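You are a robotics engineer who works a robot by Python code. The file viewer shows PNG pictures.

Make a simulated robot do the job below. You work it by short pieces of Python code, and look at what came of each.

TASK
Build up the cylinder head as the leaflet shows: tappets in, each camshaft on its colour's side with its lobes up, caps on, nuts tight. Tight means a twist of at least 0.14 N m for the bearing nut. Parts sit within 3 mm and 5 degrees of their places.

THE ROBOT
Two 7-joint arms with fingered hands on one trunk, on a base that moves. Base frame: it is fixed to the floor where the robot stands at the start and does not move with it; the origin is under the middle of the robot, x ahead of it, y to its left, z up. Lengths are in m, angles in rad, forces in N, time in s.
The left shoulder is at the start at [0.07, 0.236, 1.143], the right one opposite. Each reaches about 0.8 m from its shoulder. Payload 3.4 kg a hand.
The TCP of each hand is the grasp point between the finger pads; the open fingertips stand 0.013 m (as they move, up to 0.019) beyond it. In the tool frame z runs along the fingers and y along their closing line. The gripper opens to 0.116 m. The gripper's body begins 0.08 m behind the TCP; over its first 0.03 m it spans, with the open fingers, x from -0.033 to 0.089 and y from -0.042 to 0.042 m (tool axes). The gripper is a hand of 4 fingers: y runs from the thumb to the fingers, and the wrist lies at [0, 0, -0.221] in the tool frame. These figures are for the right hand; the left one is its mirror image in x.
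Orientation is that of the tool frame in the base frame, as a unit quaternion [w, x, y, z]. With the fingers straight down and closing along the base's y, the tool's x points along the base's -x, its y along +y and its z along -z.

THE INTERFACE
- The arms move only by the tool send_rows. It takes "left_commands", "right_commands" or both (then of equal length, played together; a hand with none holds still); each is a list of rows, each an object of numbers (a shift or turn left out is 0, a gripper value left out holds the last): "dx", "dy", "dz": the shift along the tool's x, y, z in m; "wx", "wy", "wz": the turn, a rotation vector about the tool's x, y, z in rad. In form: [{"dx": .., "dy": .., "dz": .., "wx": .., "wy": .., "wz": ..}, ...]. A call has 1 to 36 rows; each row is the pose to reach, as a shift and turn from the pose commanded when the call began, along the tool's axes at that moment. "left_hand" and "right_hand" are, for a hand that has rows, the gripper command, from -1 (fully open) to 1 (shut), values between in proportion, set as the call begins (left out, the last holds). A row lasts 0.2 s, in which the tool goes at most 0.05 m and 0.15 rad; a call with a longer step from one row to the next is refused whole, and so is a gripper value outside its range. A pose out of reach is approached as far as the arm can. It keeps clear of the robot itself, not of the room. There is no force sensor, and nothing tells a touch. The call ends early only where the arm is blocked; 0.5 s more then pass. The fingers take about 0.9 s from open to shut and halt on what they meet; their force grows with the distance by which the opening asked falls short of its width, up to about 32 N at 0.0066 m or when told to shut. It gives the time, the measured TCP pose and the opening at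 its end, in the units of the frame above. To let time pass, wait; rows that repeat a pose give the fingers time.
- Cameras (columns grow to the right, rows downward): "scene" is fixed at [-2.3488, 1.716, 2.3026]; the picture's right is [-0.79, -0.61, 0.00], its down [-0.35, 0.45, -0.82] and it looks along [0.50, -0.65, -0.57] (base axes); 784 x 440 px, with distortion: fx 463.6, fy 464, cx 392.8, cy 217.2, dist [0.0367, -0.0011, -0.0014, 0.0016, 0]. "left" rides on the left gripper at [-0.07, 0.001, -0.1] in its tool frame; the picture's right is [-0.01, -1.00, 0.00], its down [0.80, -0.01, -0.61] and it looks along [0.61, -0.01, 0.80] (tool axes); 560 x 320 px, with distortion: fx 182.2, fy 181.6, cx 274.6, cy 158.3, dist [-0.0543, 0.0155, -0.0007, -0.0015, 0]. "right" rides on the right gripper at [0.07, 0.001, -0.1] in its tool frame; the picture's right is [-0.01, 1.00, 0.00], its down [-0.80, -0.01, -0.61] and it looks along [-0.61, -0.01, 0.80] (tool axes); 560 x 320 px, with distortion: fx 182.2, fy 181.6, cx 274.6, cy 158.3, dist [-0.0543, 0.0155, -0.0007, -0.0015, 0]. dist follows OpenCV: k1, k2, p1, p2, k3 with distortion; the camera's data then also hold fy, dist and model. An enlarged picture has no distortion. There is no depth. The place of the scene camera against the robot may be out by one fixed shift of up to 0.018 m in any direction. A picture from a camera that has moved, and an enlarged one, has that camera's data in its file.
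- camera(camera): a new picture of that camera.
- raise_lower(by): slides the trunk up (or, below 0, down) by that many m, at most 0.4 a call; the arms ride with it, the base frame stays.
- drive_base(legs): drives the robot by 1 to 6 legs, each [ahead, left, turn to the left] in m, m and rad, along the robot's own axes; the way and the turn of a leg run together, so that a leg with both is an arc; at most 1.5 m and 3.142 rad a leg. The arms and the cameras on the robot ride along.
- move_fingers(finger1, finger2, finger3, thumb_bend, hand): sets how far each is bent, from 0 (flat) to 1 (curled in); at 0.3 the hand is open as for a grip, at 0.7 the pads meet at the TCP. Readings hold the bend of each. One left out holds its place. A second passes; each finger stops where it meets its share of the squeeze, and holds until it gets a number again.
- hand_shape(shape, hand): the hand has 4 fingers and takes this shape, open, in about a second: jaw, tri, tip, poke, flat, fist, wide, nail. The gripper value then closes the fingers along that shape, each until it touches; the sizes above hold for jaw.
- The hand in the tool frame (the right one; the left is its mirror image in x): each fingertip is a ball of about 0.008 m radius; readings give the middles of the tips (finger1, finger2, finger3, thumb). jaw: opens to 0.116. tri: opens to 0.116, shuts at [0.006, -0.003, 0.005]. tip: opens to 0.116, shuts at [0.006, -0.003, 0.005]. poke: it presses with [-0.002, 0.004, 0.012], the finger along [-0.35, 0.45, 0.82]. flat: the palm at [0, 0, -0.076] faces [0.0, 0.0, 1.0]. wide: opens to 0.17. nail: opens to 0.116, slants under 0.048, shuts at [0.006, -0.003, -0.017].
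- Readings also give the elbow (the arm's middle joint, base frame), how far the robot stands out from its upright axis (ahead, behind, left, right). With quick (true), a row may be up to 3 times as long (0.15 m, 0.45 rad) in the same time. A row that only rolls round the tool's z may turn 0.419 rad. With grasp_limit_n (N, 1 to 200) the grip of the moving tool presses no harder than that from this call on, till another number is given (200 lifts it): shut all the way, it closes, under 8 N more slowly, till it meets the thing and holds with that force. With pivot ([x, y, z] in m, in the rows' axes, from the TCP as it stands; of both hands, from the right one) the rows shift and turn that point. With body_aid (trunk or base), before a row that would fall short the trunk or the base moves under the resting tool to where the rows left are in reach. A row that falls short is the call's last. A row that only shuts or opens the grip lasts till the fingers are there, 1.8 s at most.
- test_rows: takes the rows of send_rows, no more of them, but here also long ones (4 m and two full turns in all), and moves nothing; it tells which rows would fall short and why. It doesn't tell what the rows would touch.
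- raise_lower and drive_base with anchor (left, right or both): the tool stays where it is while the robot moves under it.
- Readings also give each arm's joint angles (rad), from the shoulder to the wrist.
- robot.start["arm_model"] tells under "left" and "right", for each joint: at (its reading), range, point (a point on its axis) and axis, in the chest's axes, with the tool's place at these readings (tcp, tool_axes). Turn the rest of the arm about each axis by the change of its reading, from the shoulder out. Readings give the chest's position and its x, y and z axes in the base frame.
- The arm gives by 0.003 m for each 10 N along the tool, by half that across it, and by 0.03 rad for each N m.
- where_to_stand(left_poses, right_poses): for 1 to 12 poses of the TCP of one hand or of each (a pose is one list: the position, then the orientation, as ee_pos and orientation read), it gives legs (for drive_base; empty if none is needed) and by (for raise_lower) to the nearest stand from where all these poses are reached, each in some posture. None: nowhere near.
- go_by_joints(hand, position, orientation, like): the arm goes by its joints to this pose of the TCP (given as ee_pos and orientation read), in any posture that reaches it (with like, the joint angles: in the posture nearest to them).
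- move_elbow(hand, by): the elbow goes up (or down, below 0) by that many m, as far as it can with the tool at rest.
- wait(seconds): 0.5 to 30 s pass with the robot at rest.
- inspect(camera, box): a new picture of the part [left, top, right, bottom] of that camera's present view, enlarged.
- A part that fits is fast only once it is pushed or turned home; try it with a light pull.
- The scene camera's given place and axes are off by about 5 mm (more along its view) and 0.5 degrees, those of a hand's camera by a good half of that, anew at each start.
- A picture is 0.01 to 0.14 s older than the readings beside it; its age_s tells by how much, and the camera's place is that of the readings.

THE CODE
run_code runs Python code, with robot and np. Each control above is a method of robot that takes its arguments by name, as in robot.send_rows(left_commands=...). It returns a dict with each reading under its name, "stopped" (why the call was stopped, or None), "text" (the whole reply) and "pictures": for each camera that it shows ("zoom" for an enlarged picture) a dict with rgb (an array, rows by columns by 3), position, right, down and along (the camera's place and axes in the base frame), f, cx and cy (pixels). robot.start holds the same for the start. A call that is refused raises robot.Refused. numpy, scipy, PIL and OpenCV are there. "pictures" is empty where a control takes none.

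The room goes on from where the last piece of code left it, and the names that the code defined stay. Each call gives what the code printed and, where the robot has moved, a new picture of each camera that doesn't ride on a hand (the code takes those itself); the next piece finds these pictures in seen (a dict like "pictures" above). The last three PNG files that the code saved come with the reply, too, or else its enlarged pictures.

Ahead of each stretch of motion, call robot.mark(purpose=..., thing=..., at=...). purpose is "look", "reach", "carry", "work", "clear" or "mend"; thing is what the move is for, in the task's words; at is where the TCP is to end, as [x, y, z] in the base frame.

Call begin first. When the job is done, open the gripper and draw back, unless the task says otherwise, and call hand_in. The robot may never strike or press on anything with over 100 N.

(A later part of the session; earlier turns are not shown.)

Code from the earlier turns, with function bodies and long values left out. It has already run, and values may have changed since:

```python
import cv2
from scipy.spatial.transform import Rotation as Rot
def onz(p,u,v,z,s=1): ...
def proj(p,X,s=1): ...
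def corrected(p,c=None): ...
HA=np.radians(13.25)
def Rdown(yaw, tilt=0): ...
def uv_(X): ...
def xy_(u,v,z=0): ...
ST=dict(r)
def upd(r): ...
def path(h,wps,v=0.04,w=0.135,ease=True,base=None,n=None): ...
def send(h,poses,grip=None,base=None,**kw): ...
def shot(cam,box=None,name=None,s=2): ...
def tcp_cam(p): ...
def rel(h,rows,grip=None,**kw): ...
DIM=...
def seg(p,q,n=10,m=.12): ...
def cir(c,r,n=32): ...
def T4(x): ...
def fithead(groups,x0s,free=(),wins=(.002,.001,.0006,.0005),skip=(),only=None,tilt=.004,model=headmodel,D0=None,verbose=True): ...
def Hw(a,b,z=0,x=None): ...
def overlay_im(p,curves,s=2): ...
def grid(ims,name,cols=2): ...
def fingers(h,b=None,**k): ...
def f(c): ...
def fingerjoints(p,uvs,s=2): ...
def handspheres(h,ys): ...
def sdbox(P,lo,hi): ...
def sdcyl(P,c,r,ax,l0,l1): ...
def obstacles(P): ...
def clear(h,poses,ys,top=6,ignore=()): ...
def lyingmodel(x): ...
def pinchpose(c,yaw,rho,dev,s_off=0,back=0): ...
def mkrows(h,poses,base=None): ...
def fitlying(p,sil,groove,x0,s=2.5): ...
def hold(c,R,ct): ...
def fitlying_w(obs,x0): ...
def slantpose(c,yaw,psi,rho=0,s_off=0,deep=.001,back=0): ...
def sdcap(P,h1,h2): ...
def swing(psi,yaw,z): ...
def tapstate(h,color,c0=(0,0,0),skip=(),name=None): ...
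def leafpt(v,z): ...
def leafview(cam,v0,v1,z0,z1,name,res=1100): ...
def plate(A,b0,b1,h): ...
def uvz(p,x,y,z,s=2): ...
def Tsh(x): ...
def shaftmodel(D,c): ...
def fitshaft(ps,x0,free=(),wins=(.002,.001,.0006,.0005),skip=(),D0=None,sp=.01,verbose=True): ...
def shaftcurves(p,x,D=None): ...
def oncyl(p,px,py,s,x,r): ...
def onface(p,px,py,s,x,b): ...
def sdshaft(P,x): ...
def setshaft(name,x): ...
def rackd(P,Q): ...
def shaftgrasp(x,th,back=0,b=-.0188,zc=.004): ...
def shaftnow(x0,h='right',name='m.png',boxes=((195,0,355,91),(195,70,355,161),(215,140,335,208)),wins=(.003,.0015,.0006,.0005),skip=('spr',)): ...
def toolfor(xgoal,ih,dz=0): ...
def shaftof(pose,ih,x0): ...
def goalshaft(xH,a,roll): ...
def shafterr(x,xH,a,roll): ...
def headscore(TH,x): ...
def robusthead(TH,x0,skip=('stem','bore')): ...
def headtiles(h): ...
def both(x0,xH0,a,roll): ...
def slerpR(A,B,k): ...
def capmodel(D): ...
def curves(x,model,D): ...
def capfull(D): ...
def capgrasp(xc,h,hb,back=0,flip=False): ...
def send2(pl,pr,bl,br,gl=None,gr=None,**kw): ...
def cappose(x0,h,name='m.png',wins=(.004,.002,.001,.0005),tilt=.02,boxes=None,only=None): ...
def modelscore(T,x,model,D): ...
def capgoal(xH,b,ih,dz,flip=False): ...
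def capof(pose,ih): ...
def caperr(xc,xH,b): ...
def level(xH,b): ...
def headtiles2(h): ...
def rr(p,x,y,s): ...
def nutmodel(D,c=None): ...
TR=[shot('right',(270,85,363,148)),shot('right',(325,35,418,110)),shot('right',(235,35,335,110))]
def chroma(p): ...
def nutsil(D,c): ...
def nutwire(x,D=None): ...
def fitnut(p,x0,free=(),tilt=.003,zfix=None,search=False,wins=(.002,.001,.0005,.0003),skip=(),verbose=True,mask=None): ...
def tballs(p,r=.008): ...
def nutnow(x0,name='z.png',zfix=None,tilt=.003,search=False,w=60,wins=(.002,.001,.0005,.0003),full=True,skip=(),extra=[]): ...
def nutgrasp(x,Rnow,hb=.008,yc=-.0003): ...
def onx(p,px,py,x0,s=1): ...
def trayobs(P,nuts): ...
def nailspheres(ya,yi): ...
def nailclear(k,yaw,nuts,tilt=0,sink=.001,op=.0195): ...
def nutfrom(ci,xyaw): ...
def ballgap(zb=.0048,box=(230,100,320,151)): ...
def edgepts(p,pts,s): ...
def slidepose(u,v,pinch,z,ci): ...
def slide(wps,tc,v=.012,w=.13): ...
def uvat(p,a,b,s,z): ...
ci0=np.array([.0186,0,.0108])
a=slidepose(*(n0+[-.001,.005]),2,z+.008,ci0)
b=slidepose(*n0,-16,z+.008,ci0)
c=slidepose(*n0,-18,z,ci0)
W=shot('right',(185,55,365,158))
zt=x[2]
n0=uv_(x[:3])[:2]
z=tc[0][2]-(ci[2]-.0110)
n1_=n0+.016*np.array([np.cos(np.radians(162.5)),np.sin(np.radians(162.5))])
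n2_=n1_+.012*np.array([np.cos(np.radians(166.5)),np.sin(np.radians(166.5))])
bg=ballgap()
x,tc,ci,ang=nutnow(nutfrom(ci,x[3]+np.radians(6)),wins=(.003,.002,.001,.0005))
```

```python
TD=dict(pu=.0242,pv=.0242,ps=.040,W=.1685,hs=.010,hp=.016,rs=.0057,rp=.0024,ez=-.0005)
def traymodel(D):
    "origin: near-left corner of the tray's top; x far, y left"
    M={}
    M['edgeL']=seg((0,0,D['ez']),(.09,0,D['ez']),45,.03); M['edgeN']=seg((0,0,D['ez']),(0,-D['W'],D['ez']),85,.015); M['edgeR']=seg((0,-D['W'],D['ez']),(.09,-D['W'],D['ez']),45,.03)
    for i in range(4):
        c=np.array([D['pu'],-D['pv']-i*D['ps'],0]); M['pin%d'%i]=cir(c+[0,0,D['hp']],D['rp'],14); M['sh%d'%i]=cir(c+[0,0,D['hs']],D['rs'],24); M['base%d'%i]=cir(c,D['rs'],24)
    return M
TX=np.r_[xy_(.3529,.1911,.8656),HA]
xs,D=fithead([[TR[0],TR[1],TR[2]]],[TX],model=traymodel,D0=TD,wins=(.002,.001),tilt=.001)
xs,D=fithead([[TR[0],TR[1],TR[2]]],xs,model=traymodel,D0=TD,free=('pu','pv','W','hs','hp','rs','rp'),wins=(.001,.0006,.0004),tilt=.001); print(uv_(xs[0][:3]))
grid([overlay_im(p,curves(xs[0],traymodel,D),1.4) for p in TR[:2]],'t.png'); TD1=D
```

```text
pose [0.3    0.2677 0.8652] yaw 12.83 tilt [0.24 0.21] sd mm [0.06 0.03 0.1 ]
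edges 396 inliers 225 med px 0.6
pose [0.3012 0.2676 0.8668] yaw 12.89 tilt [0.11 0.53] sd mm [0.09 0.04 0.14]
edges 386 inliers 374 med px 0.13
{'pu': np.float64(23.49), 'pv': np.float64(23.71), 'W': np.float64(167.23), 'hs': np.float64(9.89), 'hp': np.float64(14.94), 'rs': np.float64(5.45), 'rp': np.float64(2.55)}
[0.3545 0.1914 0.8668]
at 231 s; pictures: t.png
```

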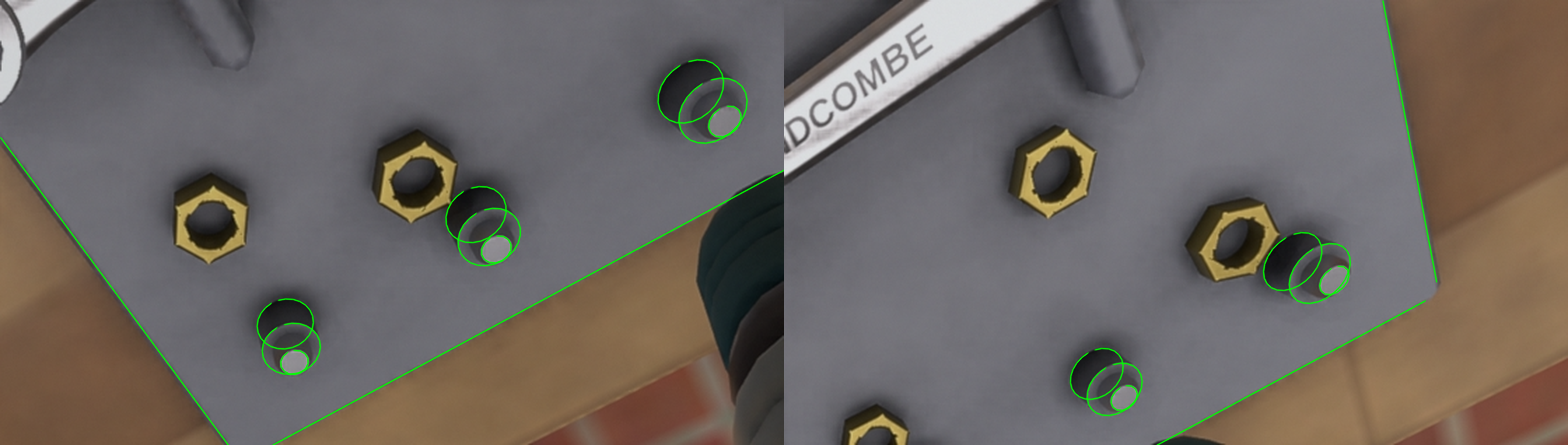

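```python
import inspect as _i
print({k:(v if not isinstance(v,dict) else '...') for k,v in ST.items() if k not in ('pictures','text')})
p=robot.camera(camera='right')['pictures']['right']
from PIL import Image
Image.fromarray(p['rgb']).resize((1120,640),Image.LANCZOS).save('r0.png')
```

```text
{'stopped': None, 'time_s': 230.5, 'left_ee_pos': [0.2431, 0.9339, 1.0374], 'left_orientation': [-0.004, -0.109, 0.994, 0.007], 'left_opening': 0.0334, 'left_shape': 'jaw', 'left_bend': [0.59, 0.59, 0.59, 0.58], 'left_fingertips': [[-0.0187, 0.0241, 0.0042], [0.0186, 0.0237, 0.0045], [0.0188, -0.0238, 0.0036], [-0.0179, -0.024, 0.0036]], 'left_joint angles': [1.239, 1.55, -1.136, 2.066, -1.539, 1.676, -1.07], 'left_elbow': [-0.0557, 0.9867, 1.229], 'right_ee_pos': [0.3212, 0.2828, 0.8806], 'right_orientation': [-0.002, 0.714, -0.7, -0.001], 'right_opening': 0.0097, 'right_shape': 'fingers', 'right_bend': [0.67, 0.62, 0.62, 0.67], 'right_fingertips': [[0.0179, 0.0127, 0.0034], [-0.0188, 0.0251, -0.0168], [-0.0191, -0.0237, -0.017], [0.0189, -0.0117, 0.0053]], 'right_joint angles': [1.323, 1.398, -1.826, 2.386, -1.979, 1.264, 1.271], 'right_elbow': [0.2173, 0.0148, 1.2049], 'trunk travel left (down, up)': [-0.736, 0.204], 'robot x, y, heading': [-0.0375, 0.4659, 0.232], 'stands out': [0.478, 0.263, 0.572, 0.566], 'chest position': [-0.0373, 0.4684, 1.2286], 'chest axes': [[0.9726, 0.2325, -0.0017], [-0.2325, 0.9726, -0.0003], [0.0015, 0.0007, 1.0]], "right joints allow a turn about the tool's z of": [1.745, -4.189], "left joints allow a turn about the tool's z of": [1.92, -4.014]}
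at 231 s; pictures: r0.png
```

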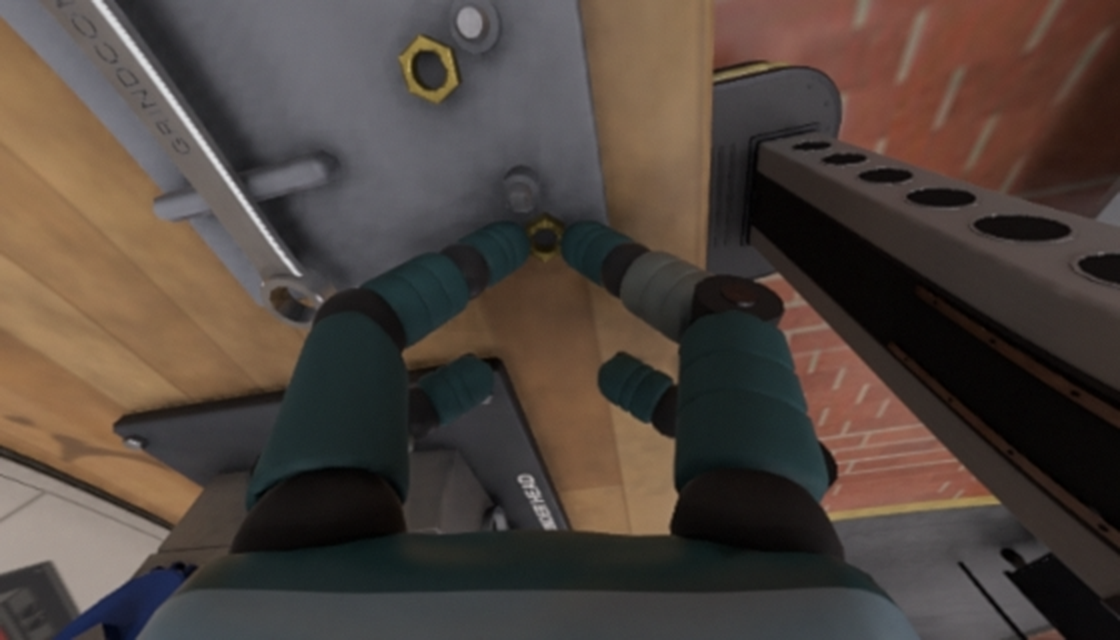

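```python
def traynow(x0=None,box=(180,0,330,140)):
    Zs=[shot('right',(200,40,340,120)),shot('right',(200,0,340,80))]
    xs,_=fithead([Zs],[TX[:4] if x0 is None else x0],model=traymodel,D0=TD1,tilt=.002)
    return xs[0],Zs
tx,Zs=traynow()
x,tc,ci,ang=nutnow(x[:4],name=None,zfix=(tx[2],.0005),w=40)
Rt,tt=T4(tx); print('nut in tray frame',np.round(Rt.T@(x[:3]-tt)*1000,1),'tcp uv',uv_(tc[0]), 'yaw',np.degrees(tx[3]))
grid([overlay_im(Zs[0],curves(tx,traymodel,TD1)+nutwire(x),1.6)],'z.png')
```

```text
pose [0.2998 0.2657 0.8677] yaw 13.0 tilt [-0.78  0.56] sd mm [0.04 0.04 0.11]
edges 131 inliers 80 med px 0.6
nut [0.3731 0.1843 0.867 ] flat yaw 47.2 tilt [ 0.8 -0.9] score 34 of 86 sd [0.01 0.04 0.09] [0.1 0.1] {}
nut centre in hand [18.5  0.3 11. ] axis lean x,y [ 1.  -0.2] flat vs y 0.9 tips [[17.9, 12.7, 3.4], [18.9, -11.7, 5.3]]
nut in tray frame [20.4 -5.6 -0.5] tcp uv [0.3772 0.2023 0.8813] yaw 13.000008481947134
at 231 s; pictures: z.png
```

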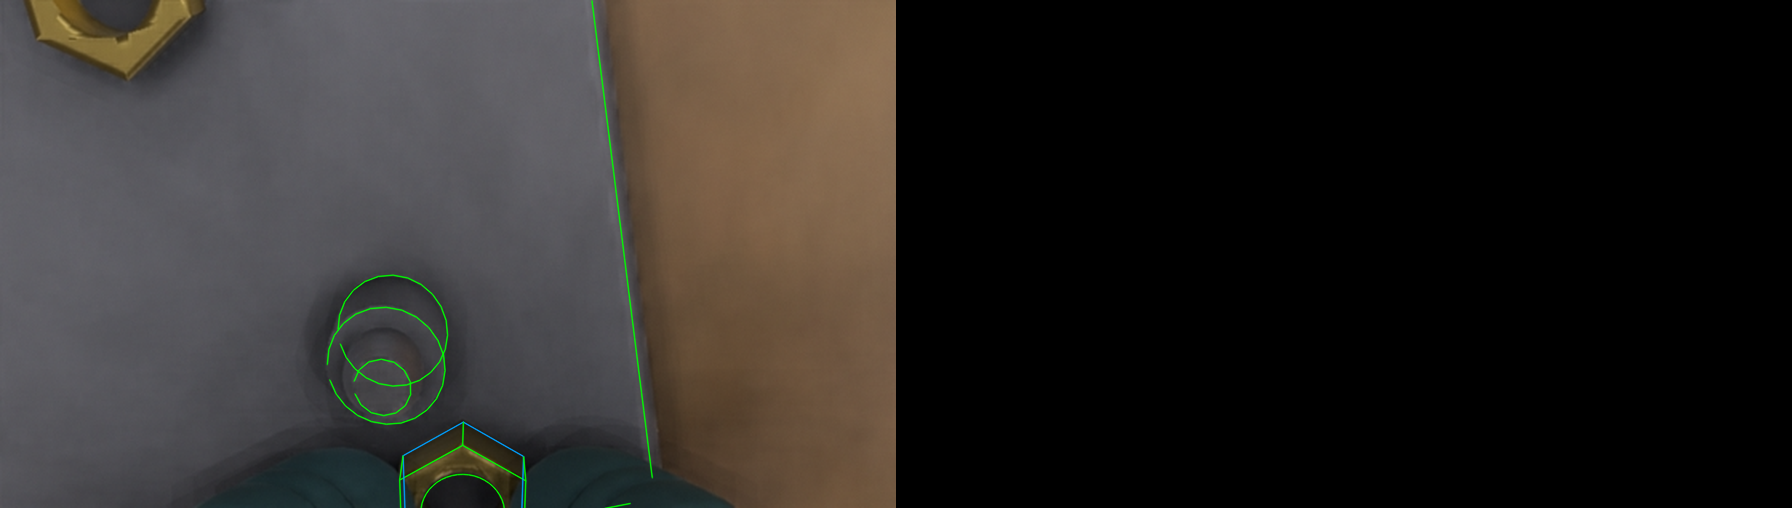

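```python
n0=uv_(x[:3]); z=tc[0][2]
wps=[slidepose(n0[0]-.006,n0[1]+.0009,-7,z,ci),slidepose(n0[0]-.0135,n0[1]+.0014,-6,z,ci)]
robot.mark(purpose='carry',thing='bearing nut',at=[float(a) for a in wps[-1][0]])
slide(wps,tc,v=.005)
x=nutfrom(ci,x[3]+np.radians(5))
tx,Zs=traynow(tx[:4])
x,tc,ci,ang=nutnow(x[:4],name='z.png',zfix=(tx[2],.0005),w=40,extra=curves(tx,traymodel,TD1))
Rt,tt=T4(tx); print('nut in tray frame',np.round(Rt.T@(x[:3]-tt)*1000,1),'tcp uv',uv_(tc[0]), 'yaw',np.degrees(tx[3]))
```

```text
pose [0.3006 0.2669 0.8678] yaw 12.93 tilt [ 0.01 -0.  ] sd mm [0.03 0.04 0.12]
edges 81 inliers 53 med px 0.31
nut [0.3624 0.1862 0.8662] flat yaw 54.7 tilt [ 0.6 -0.9] score 32 of 86 sd [0.01 0.06 0.12] [0.1 0.1] {}
nut centre in hand [18.7 -0.   9.8] axis lean x,y [1. 0.] flat vs y -0.5 tips [[19.3, 12.2, 3.8], [19.3, -11.5, 4.1]]
nut in tray frame [ 8.7 -4.6 -1.6] tcp uv [0.3642 0.2048 0.8792] yaw 12.933871259069681
at 232 s; pictures: scene, z.png
```

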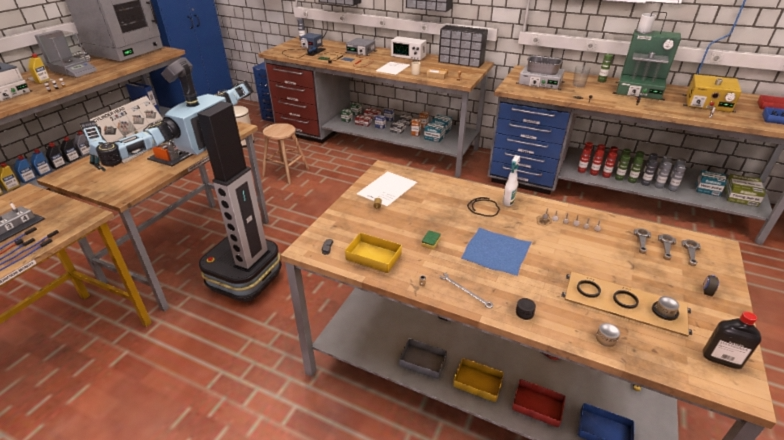

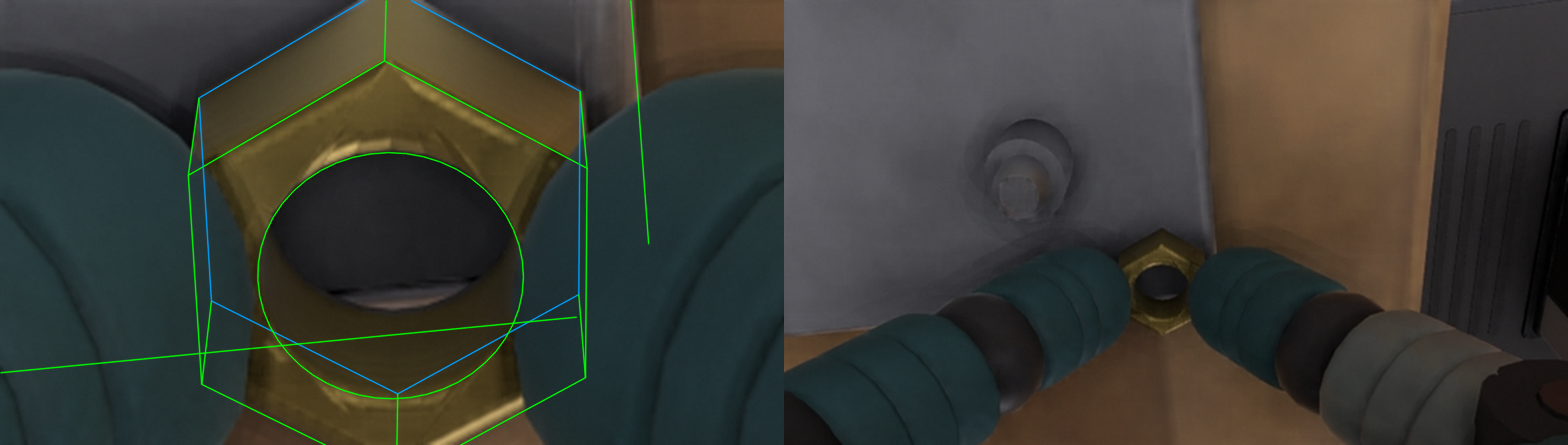

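```python
def topview(Z,c,z,half=.025,n=800,yaw=HA):
    "rectified on plane z, up = +u (far), left = +v"
    q=corrected(Z); g=(np.arange(n)-n/2+.5)/n*2*half; V,U=np.meshgrid(-g,-g)
    cs,sn=np.cos(yaw),np.sin(yaw); P=np.stack([c[0]+cs*U-sn*V,c[1]+sn*U+cs*V,np.full_like(U,z)],-1).reshape(-1,3)
    uv=proj(q,P,1).reshape(n,n,2).astype('f4'); im=cv2.remap(Z['rgb'],uv[...,0],uv[...,1],cv2.INTER_CUBIC)
    im=np.clip((im/255.)**.6*255,0,255).astype('u1'); s=n/2/half/1000
    for k in range(-int(half*1000)//5*5,int(half*1000)+1,5):
        a=int(n/2-k*s); cv2.line(im,(a,0),(a,12),(255,255,0),1); cv2.putText(im,str(k),(a-8,26),0,.4,(255,255,0)); cv2.line(im,(0,a),(12,a),(255,255,0),1); cv2.putText(im,str(k),(14,a+4),0,.4,(255,255,0))
    cv2.drawMarker(im,(n//2,n//2),(0,255,0),cv2.MARKER_CROSS,14,1); return im
Z=shot('right',(200,60,340,150))
im=topview(Z,x[:3],x[2],half=.035,n=910)
Image.fromarray(im).save('t.png')
```

```text
at 232 s; pictures: t.png
```

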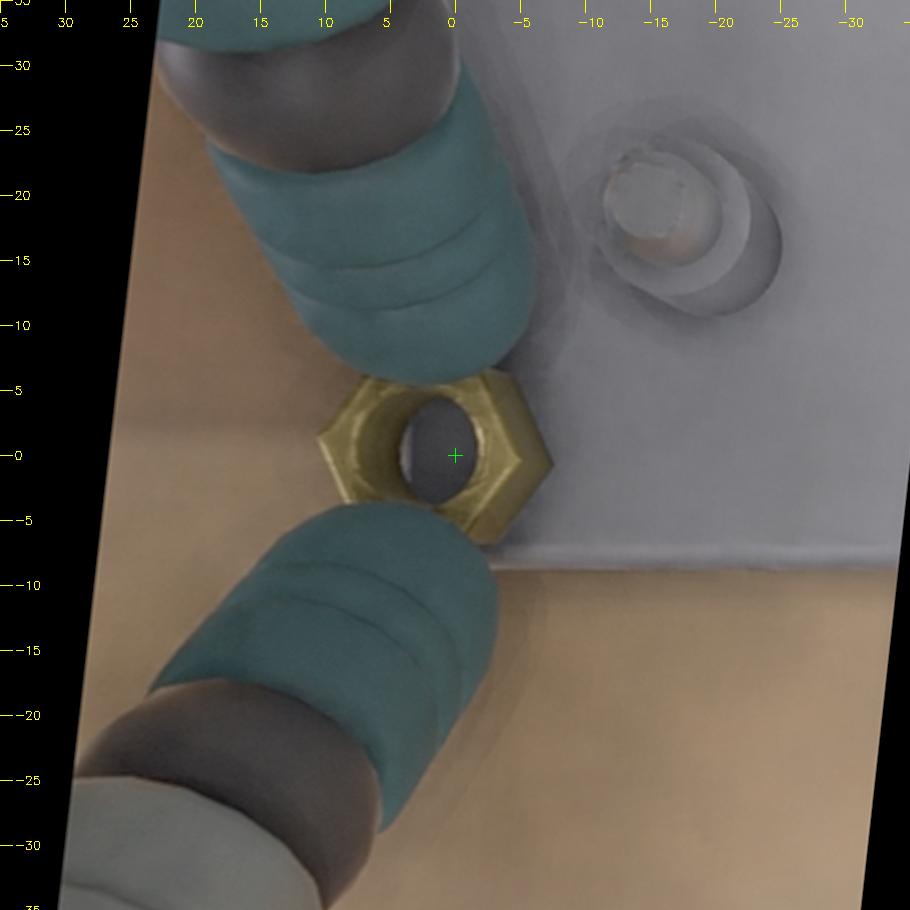

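```python
robot.mark(purpose='carry',thing='bearing nut',at=[float(a) for a in tc[0]+tc[1]@[0,.0046,0]])
rel('right',[(0,.0025,-.0003,0,0,0),(0,.0046,-.0005,0,0,0)])
x=nutfrom(ci,x[3])
x,tc,ci,ang=nutnow(x[:4],name=None,w=40,tilt=.05)
Z=shot('right',(200,60,340,150))
Image.fromarray(topview(Z,x[:3],x[2],half=.035,n=910)).save('t.png')
```

```text
nut [0.3575 0.1869 0.8656] flat yaw 54.1 tilt [ 0.2 -1.6] score 31 of 86 sd [0.01 0.05 0.1 ] [0.1 0.1] {}
nut centre in hand [18.5 -0.1 10.4] axis lean x,y [1.3 0.8] flat vs y -0.1 tips [[18.7, 11.9, 5.1], [19.3, -11.5, 4.1]]
at 233 s; pictures: scene, t.png
```

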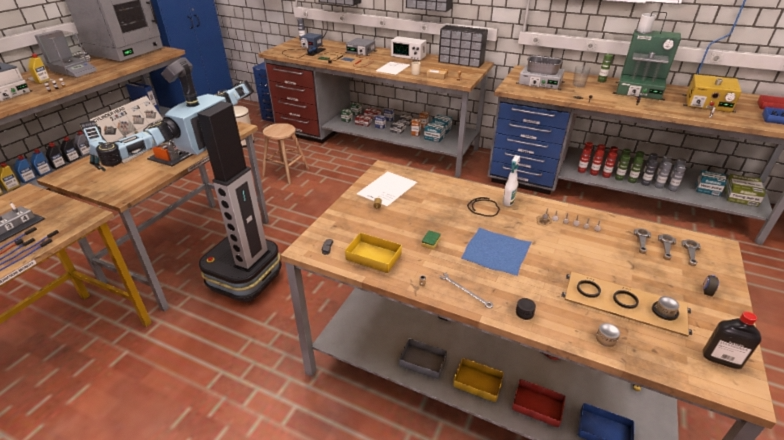

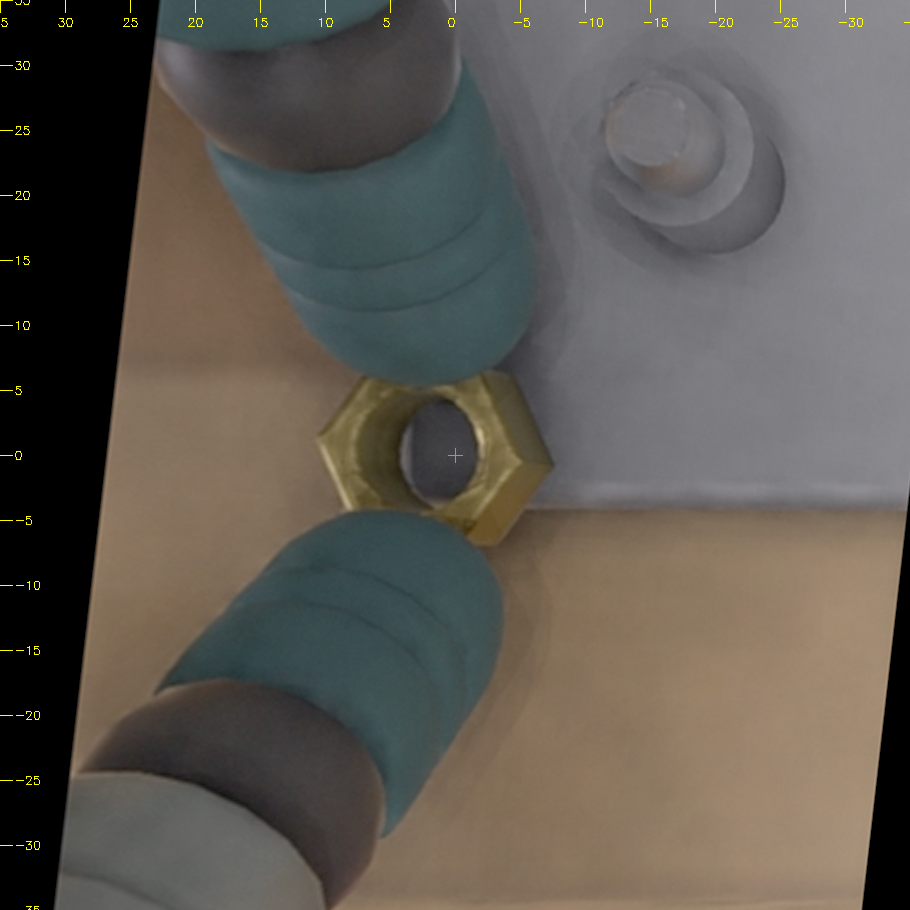

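```python
n0=uv_(x[:3]); z=tc[0][2]; xc1=x.copy()
c0=np.array([.0188,0.0002])
wps=[slidepose(n0[0],n0[1],-5.5+52.5*s,z+.0005*(s<1)-.0015*(s==1),c0) for s in (.25,.5,.75,1)]
ps=path('right',wps,v=.012,w=.14,base=tc)
print(robot.test_rows(right_commands=mkrows('right',ps,tc))['text'][:300])
robot.mark(purpose='reach',thing='bearing nut',at=[float(a) for a in wps[-1][0]])
fingers('right',finger1=.638,thumb_bend=.638)
ballgap()
send('right',ps,base=tc)
x,tc,ci,ang=nutnow(xc1[:4],name='z.png',w=40,tilt=.02,wins=(.003,.002,.001,.0005,.0003))
ballgap()
Z=shot('right',(200,60,340,150))
Image.fromarray(topview(Z,x[:3],x[2],half=.035,n=910)).save('t.png')
```

```text
every row is in reach
right fingertips at the last pose, as now bent (base frame): [[0.298, 0.252, 0.874], [0.258, 0.26, 0.896], [0.282, 0.302, 0.896], [0.31, 0.273, 0.875]]
right [0.62, 0.62, 0.62, 0.62] [[0.019, 0.0186, 0.0038], [-0.0188, 0.0251, -0.0168], [-0.0191, -0.0237, -0.017], [0.0189, -0.0184, 0.0045]] 0.0231 233.9
pads: thumb edge [ 18.6 -11. ] finger edge [18.4 11.9] gap 22.9 mid y 0.5
nut [0.3566 0.1868 0.8646] flat yaw 54.2 tilt [1.9 0.3] score 45 of 86 sd [0.03 0.02 0.08] [0.1 0.1] {}
nut centre in hand [18.7 -0.4  8.8] axis lean x,y [ 1.8 -0.6] flat vs y -7.2 tips [[19.3, 18.9, 5.1], [18.9, -18.4, 4.5]]
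pads: thumb edge [ 18.  -10.8] finger edge [18.6 10.7] gap 21.5 mid y -0.1
at 236 s; pictures: scene, z.png, t.png
```

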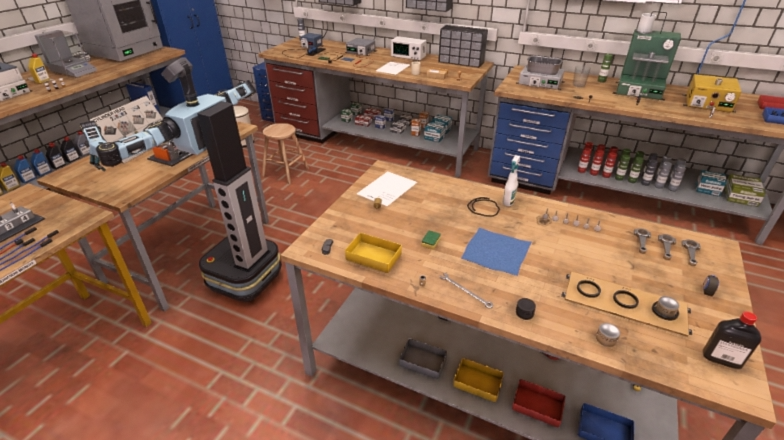

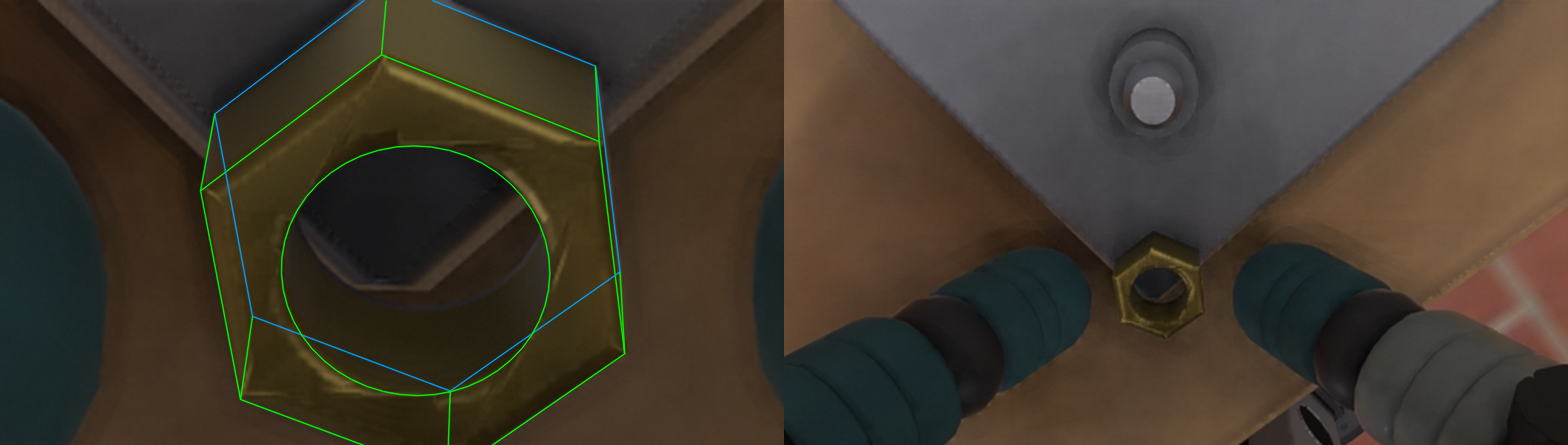

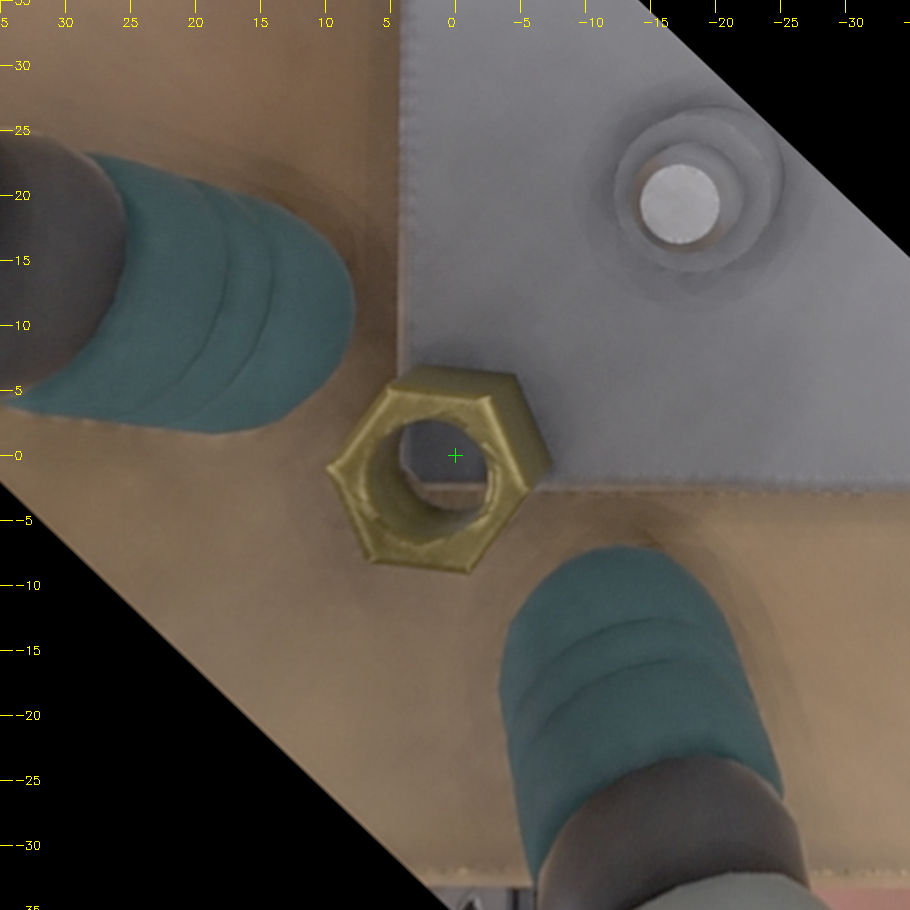

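```python
robot.mark(purpose='reach',thing='bearing nut',at=[float(a) for a in tc[0]+tc[1]@[0,-.0003,.0024]])
rel('right',[(0,-.0003,.0024,0,0,0)],grasp_limit_n=6)
x,tc,ci,ang=nutnow(x[:4],name=None,w=40,tilt=.02,wins=(.003,.002,.001,.0005,.0003))
if 5.3<ci[2]*1000<7.2 and abs(ci[0]-.0186)<.001:
    fingers('right',finger1=.68,thumb_bend=.68)
    ballgap()
    try: x,tc,ci,ang=nutnow(x[:4]-[0,0,0,.1],name='z.png',w=40,tilt=.05,wins=(.003,.002,.001,.0005,.0003))
    except Exception as e: print(e); shot('right',(235,95,315,141),'z.png',1)
```

```text
nut [0.3557 0.187  0.8671] flat yaw 53.7 tilt [1.3 0.2] score 47 of 86 sd [0.03 0.02 0.08] [0.1 0.1] {}
nut centre in hand [18.6 -0.5  6.4] axis lean x,y [ 1.4 -0.5] flat vs y -6.7 tips [[19.3, 18.9, 5.1], [18.9, -18.4, 4.5]]
right [0.65, 0.62, 0.62, 0.68] [[0.0188, 0.0149, 0.006], [-0.0188, 0.0251, -0.0168], [-0.0191, -0.0237, -0.017], [0.0181, -0.0099, 0.0041]] 0.0105 237.9
pads: thumb edge [17.6 -3. ] finger edge [18.4  7.3] gap 10.3 mid y 2.2
nut [0.3444 0.1977 0.8349] flat yaw 53.5 tilt [10.6 -1.8] score 17 of 86 sd [0.11 0.05 0.26] [0.2 0.3] {}
nut centre in hand [ 4.5  2.3 37.1] axis lean x,y [10.8  0.5] flat vs y -6.4 tips [[18.8, 14.9, 6.0], [18.1, -9.9, 4.1]]
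at 238 s; pictures: scene, z.png
```

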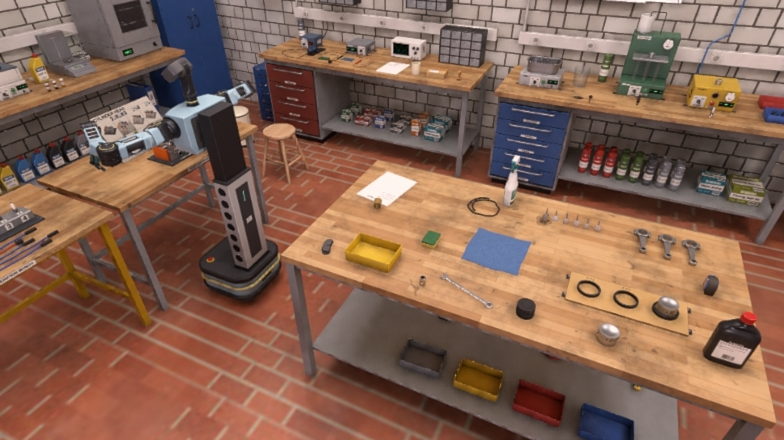

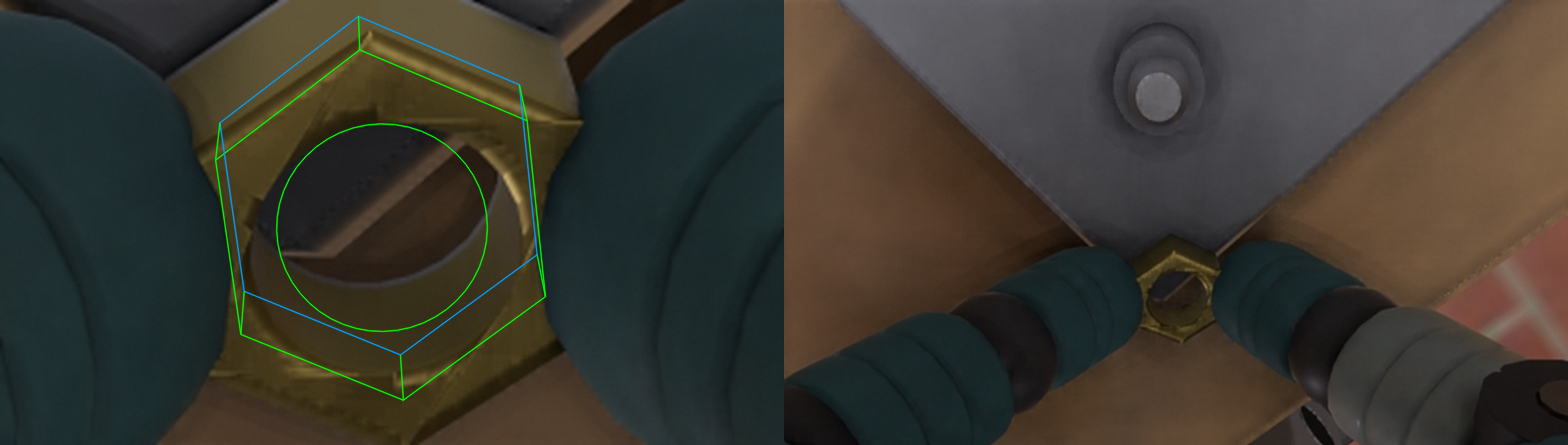

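```python
x0=nutfrom(np.array([.0186,.0022,.0064]),HA+np.radians(53))
x,tc,ci,ang=nutnow(x0,name='z.png',w=44,tilt=.05,wins=(.001,.0005,.0003))
```

```text
nut [0.3556 0.1876 0.8653] flat yaw 50.8 tilt [ 0.8 -4.3] score 34 of 86 sd [0.04 0.03 0.1 ] [0.1 0.2] {}
nut centre in hand [19.1  2.1  6.7] axis lean x,y [1.2 4.1] flat vs y -3.8 tips [[18.8, 14.9, 6.0], [18.1, -9.9, 4.1]]
at 238 s; pictures: z.png
```

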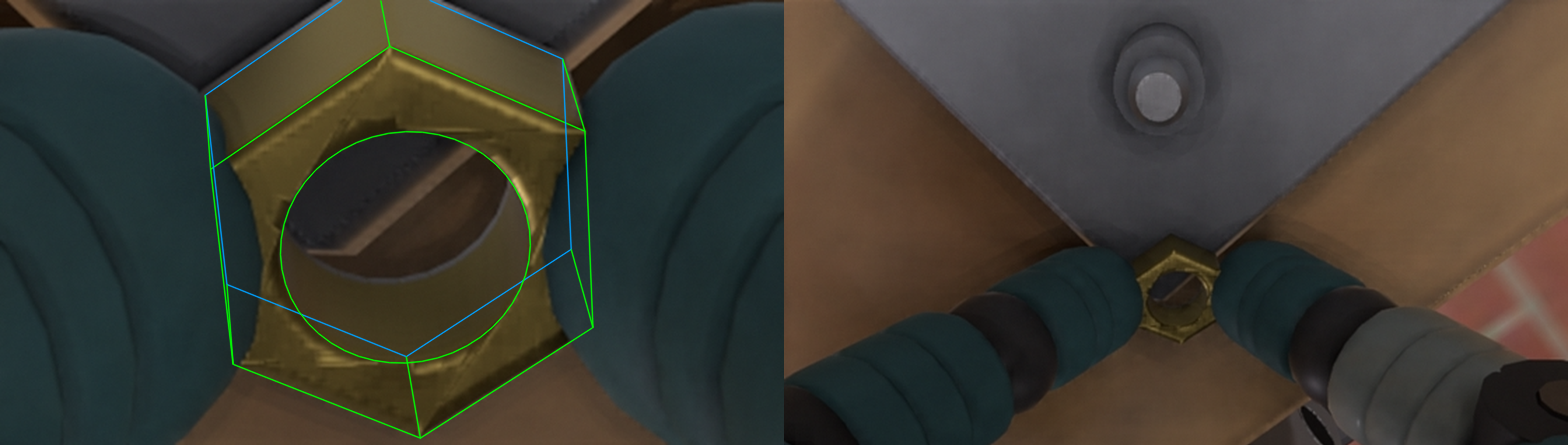

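```python
robot.mark(purpose='carry',thing='bearing nut',at=[float(a) for a in tc[0]+[0,0,.004]])
rel('right',[(0,0,-.002,0,0,0),(0,0,-.004,0,0,0)])
print(ST['right_bend'],ST['right_fingertips'])
ballgap()
x0=np.r_[nutfrom(ci,x[3]),x[4:]]
try: x,tc,ci,ang=nutnow(x0,name='z.png',w=44,tilt=.08,wins=(.002,.001,.0005,.0003))
except Exception as e: print(e); shot('right',(235,95,315,141),'z.png',1)
```

```text
[0.64, 0.62, 0.62, 0.68] [[0.0196, 0.0163, 0.0064], [-0.0188, 0.0251, -0.0168], [-0.0191, -0.0237, -0.017], [0.0188, -0.0102, 0.0041]]
pads: thumb edge [17.7 -2.1] finger edge [18.6  8. ] gap 10.1 mid y 3.0
nut [0.3555 0.1854 0.8699] flat yaw 50.4 tilt [ 0.9 -8. ] score 39 of 86 sd [0.03 0.02 0.08] [0.1 0.1] {}
nut centre in hand [19.2  2.7  6.6] axis lean x,y [1.4 7.8] flat vs y -3.4 tips [[19.6, 16.3, 6.4], [18.8, -10.2, 4.1]]
at 239 s; pictures: scene, z.png
```

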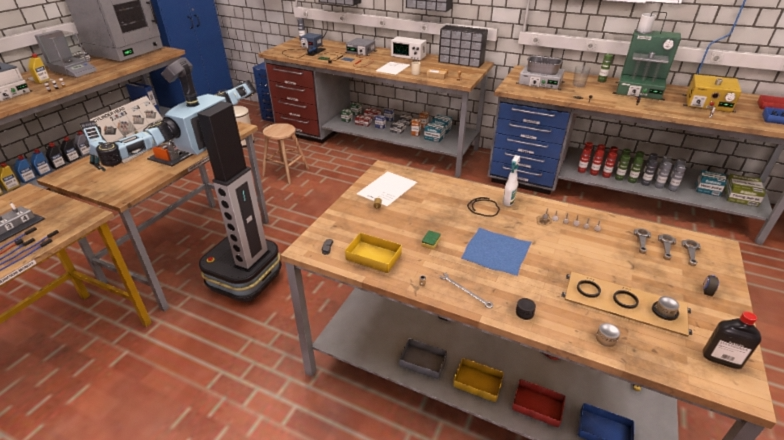

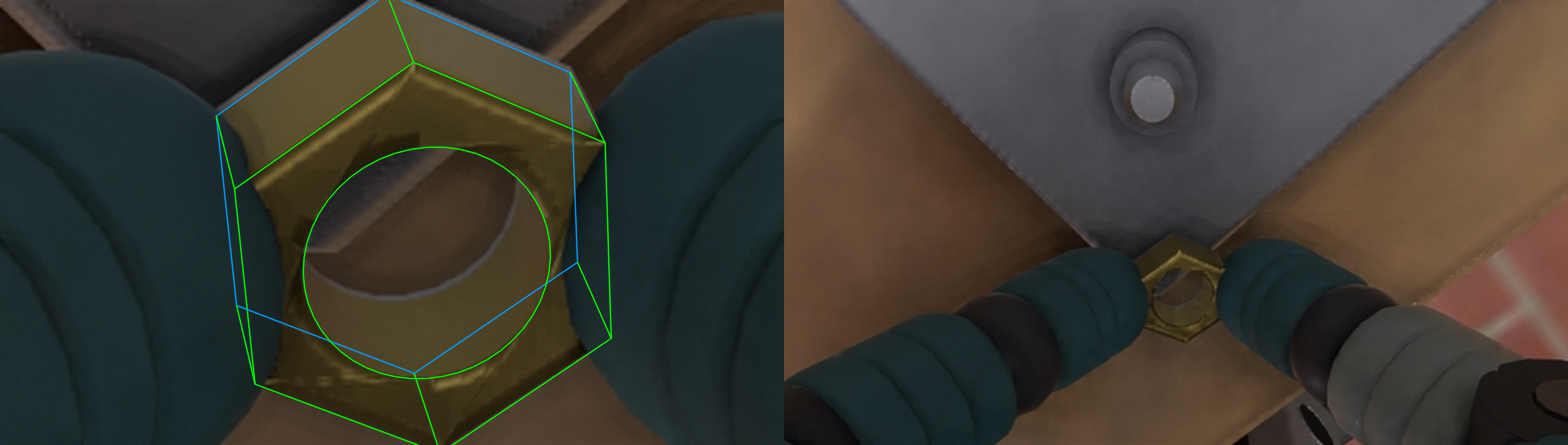

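```python
def nutaxis(x,tc): return tc[1].T@T4(x)[0][:,2]
def levelR(yaw,n):
    "hand turned to yaw with the hand-frame direction n pointing straight up"
    R=Rdown(yaw); w=R@n; ax=np.cross(w,[0,0,1.]); s=np.linalg.norm(ax)
    return (Rot.from_rotvec(ax/s*np.arcsin(s)).as_matrix() if s>1e-9 else np.eye(3))@R
def holdpose(P,yaw,c,n): R=levelR(yaw,n); return np.array(P)-R@c,R
def yawof(R): return np.arctan2(-R[0,1],R[1,1])
STUD={'nr':(-.064,-.062),'fr':(.064,-.062),'nl':(-.064,.062),'fl':(.064,.062)}
nax=nutaxis(x,tc); y0=yawof(tc[1]); print(np.degrees(y0-HA),nax,ST['right_joint angles'])
S=Hw(*STUD['nr'],.0565); print(uv_(S))
N0=tc[0]+tc[1]@ci
dy=np.radians(133)
wps=[(tc[0]+[0,0,.025],tc[1]),holdpose(N0+[0,0,.085]+.08*(S-N0)*[1,1,0],y0+dy*.33,ci,nax),holdpose(S+[0,0,.035]-.5*(S-N0)*[1,1,0],y0+dy*.7,ci,nax),holdpose(S+[0,0,.020],y0+dy,ci,nax)]
ps=path('right',wps,v=.025,w=.135,base=tc); print(len(ps))
print(robot.test_rows(right_commands=mkrows('right',ps,tc))['text'][:600])
print(DIM)
```

```text
136.93371362407322 [ 0.0249  0.1365 -0.9903] [1.258, 1.497, -1.831, 2.501, -2.063, 1.258, 0.269]
[0.4543 0.305  0.9879]
20
right hand would fall short: row 1, 2, 3, 4, 5, 6, 7, 8, 9, 10, 11, 12, 13, 14, 15 (row 1: joint 4 at its end (1 is at the shoulder); short by 0.007 m and 0.0 rad; another posture of the arm reaches the last pose; with body_aid the robot looks for a place from which the rows are in reach)
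right fingertips at the last pose, as now bent (base frame): [[0.383, 0.403, 1.011], [0.398, 0.367, 1.034], [0.351, 0.356, 1.028], [0.358, 0.397, 1.01]]
{'A': 0.075, 'wi': 0.053, 'wo': 0.071, 'wh': 0.0245, 'do': 0.083, 'ba': 0.036, 'bb': 0.021, 'rr': 0.01486, 'rb': 0.01686, 'sa': 0.064, 'sb': 0.062, 'sh': 0.0565, 'sr': 0.003, 'vh': 0.005, 'vr': 0.0026, 'l0': 0.05815, 'l1': 0.0721, 'lb': 0.0374, 'sw': 0.01216}
at 239 s; pictures: scene
```

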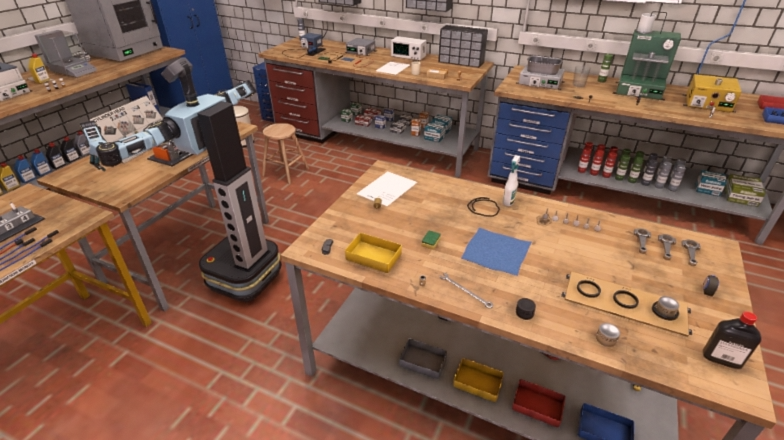

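```python
robot.mark(purpose='carry',thing='bearing nut',at=[float(a) for a in tc[0]+[0,0,.1]])
upd(robot.raise_lower(by=.1)); print(ST['stopped'],ST['right_ee_pos'],ST['right_bend'],ST['right_fingertips'],ST['time_s'])
ballgap()
xo=x.copy(); tco=tc; tc=tcp_cam(shot('right'))
def reseed(xo,tco,tc):
    R,t=T4(xo); Rn=tc[1]@tco[1].T@R; tn=tc[0]+tc[1]@(tco[1].T@(t-tco[0])); yaw=np.arctan2(Rn[1,0],Rn[0,0])
    for _ in range(3):
        w=Rot.from_matrix(Rot.from_euler('z',-yaw).as_matrix()@Rn).as_rotvec(); yaw+=w[2]
    return np.r_[tn,yaw,w[:2]]
try: x,tc,ci,ang=nutnow(reseed(xo,tco,tc),name='z.png',w=44,tilt=.15,wins=(.002,.001,.0005,.0003))
except Exception as e: print(e); shot('right',(235,95,315,141),'z.png',1)
```

```text
None [0.2888, 0.2712, 0.9796] [0.64, 0.62, 0.62, 0.68] [[0.0196, 0.0163, 0.0064], [-0.0188, 0.0251, -0.0168], [-0.0191, -0.0237, -0.017], [0.0188, -0.0102, 0.0041]] 240.5
pads: thumb edge [17.7 -2.1] finger edge [18.6  8.1] gap 10.2 mid y 3.0
nut [0.356  0.1855 0.9694] flat yaw 50.2 tilt [ 0.8 -9. ] score 32 of 86 sd [0.05 0.02 0.1 ] [0.1 0.2] {}
nut centre in hand [19.4  2.7  6.1] axis lean x,y [1.4 8.8] flat vs y -3.0 tips [[19.6, 16.3, 6.4], [18.8, -10.2, 4.1]]
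at 240 s; pictures: scene, z.png
```

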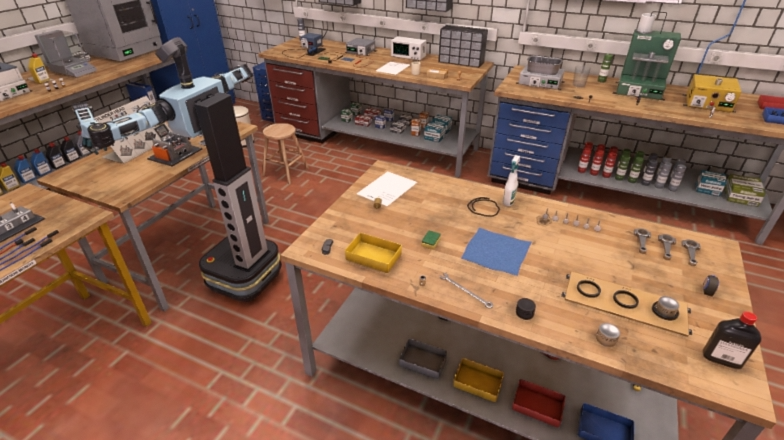

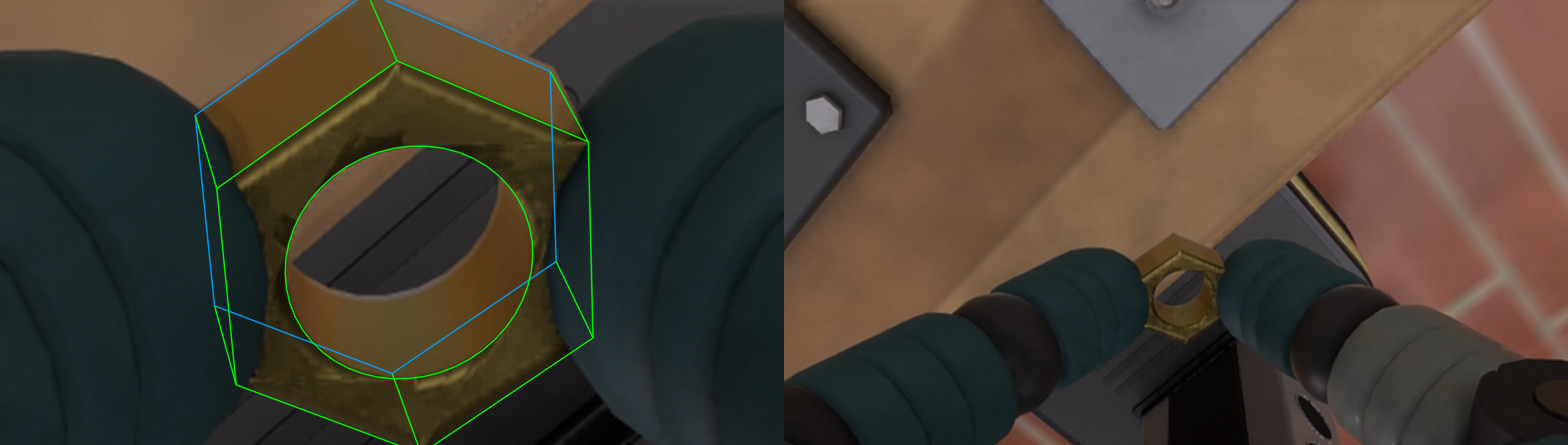

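```python
ci=np.array([.01925,.0027,.00645]); nax=np.array([np.radians(1.4),np.radians(8.2),-1]); nax/=np.linalg.norm(nax)
y0=yawof(tc[1]); N0=tc[0]+tc[1]@ci; dy=np.radians(150); Ht=S+[0,0,.019]
def mixn(s): n=np.array([0,0,-1.])*(1-s)+nax*s; return n/np.linalg.norm(n)
wps=[holdpose(N0+(Ht-N0)*[s,s,0]+[0,0,zz-N0[2]],y0+dy*s,ci,mixn(s)) for s,zz in((.25,.992),(.5,1.012),(.75,1.019),(1,Ht[2]))]
ps=path('right',wps,v=.025,w=.14,base=tc); print(len(ps))
t=robot.test_rows(right_commands=mkrows('right',ps,tc))['text']; print(t[:400])
if t.startswith('every'):
    robot.mark(purpose='carry',thing='bearing nut',at=[float(a) for a in wps[-1][0]])
    send('right',ps,base=tc); print(ST['stopped'],ST['right_joint angles'],ST['right_bend'])
    xo=x.copy(); tco=tc; tc=tcp_cam(shot('right',name='r0.png'))
    try: x,tc,ci2,ang=nutnow(reseed(xo,tco,tc),name='z.png',w=44,tilt=.15,wins=(.002,.001,.0005,.0003))
    except Exception as e: print(e); shot('right',(235,95,315,141),'z.png',1)
```

```text
20
every row is in reach
right fingertips at the last pose, as now bent (base frame): [[0.383, 0.405, 1.011], [0.407, 0.375, 1.034], [0.365, 0.351, 1.027], [0.361, 0.392, 1.009]]
None [1.545, 1.061, -1.887, 2.251, -1.911, 1.211, -2.178] [0.64, 0.62, 0.62, 0.68]
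nut [0.454  0.3038 1.0072] flat yaw 18.9 tilt [-0.  -0.2] score 27 of 86 sd [0.05 0.04 0.13] [0.1 0.2] {}
nut centre in hand [20.   2.8  5. ] axis lean x,y [1.3 8.8] flat vs y -1.9 tips [[19.6, 16.3, 6.4], [18.8, -10.2, 4.1]]
at 245 s; pictures: scene, r0.png, z.png
```

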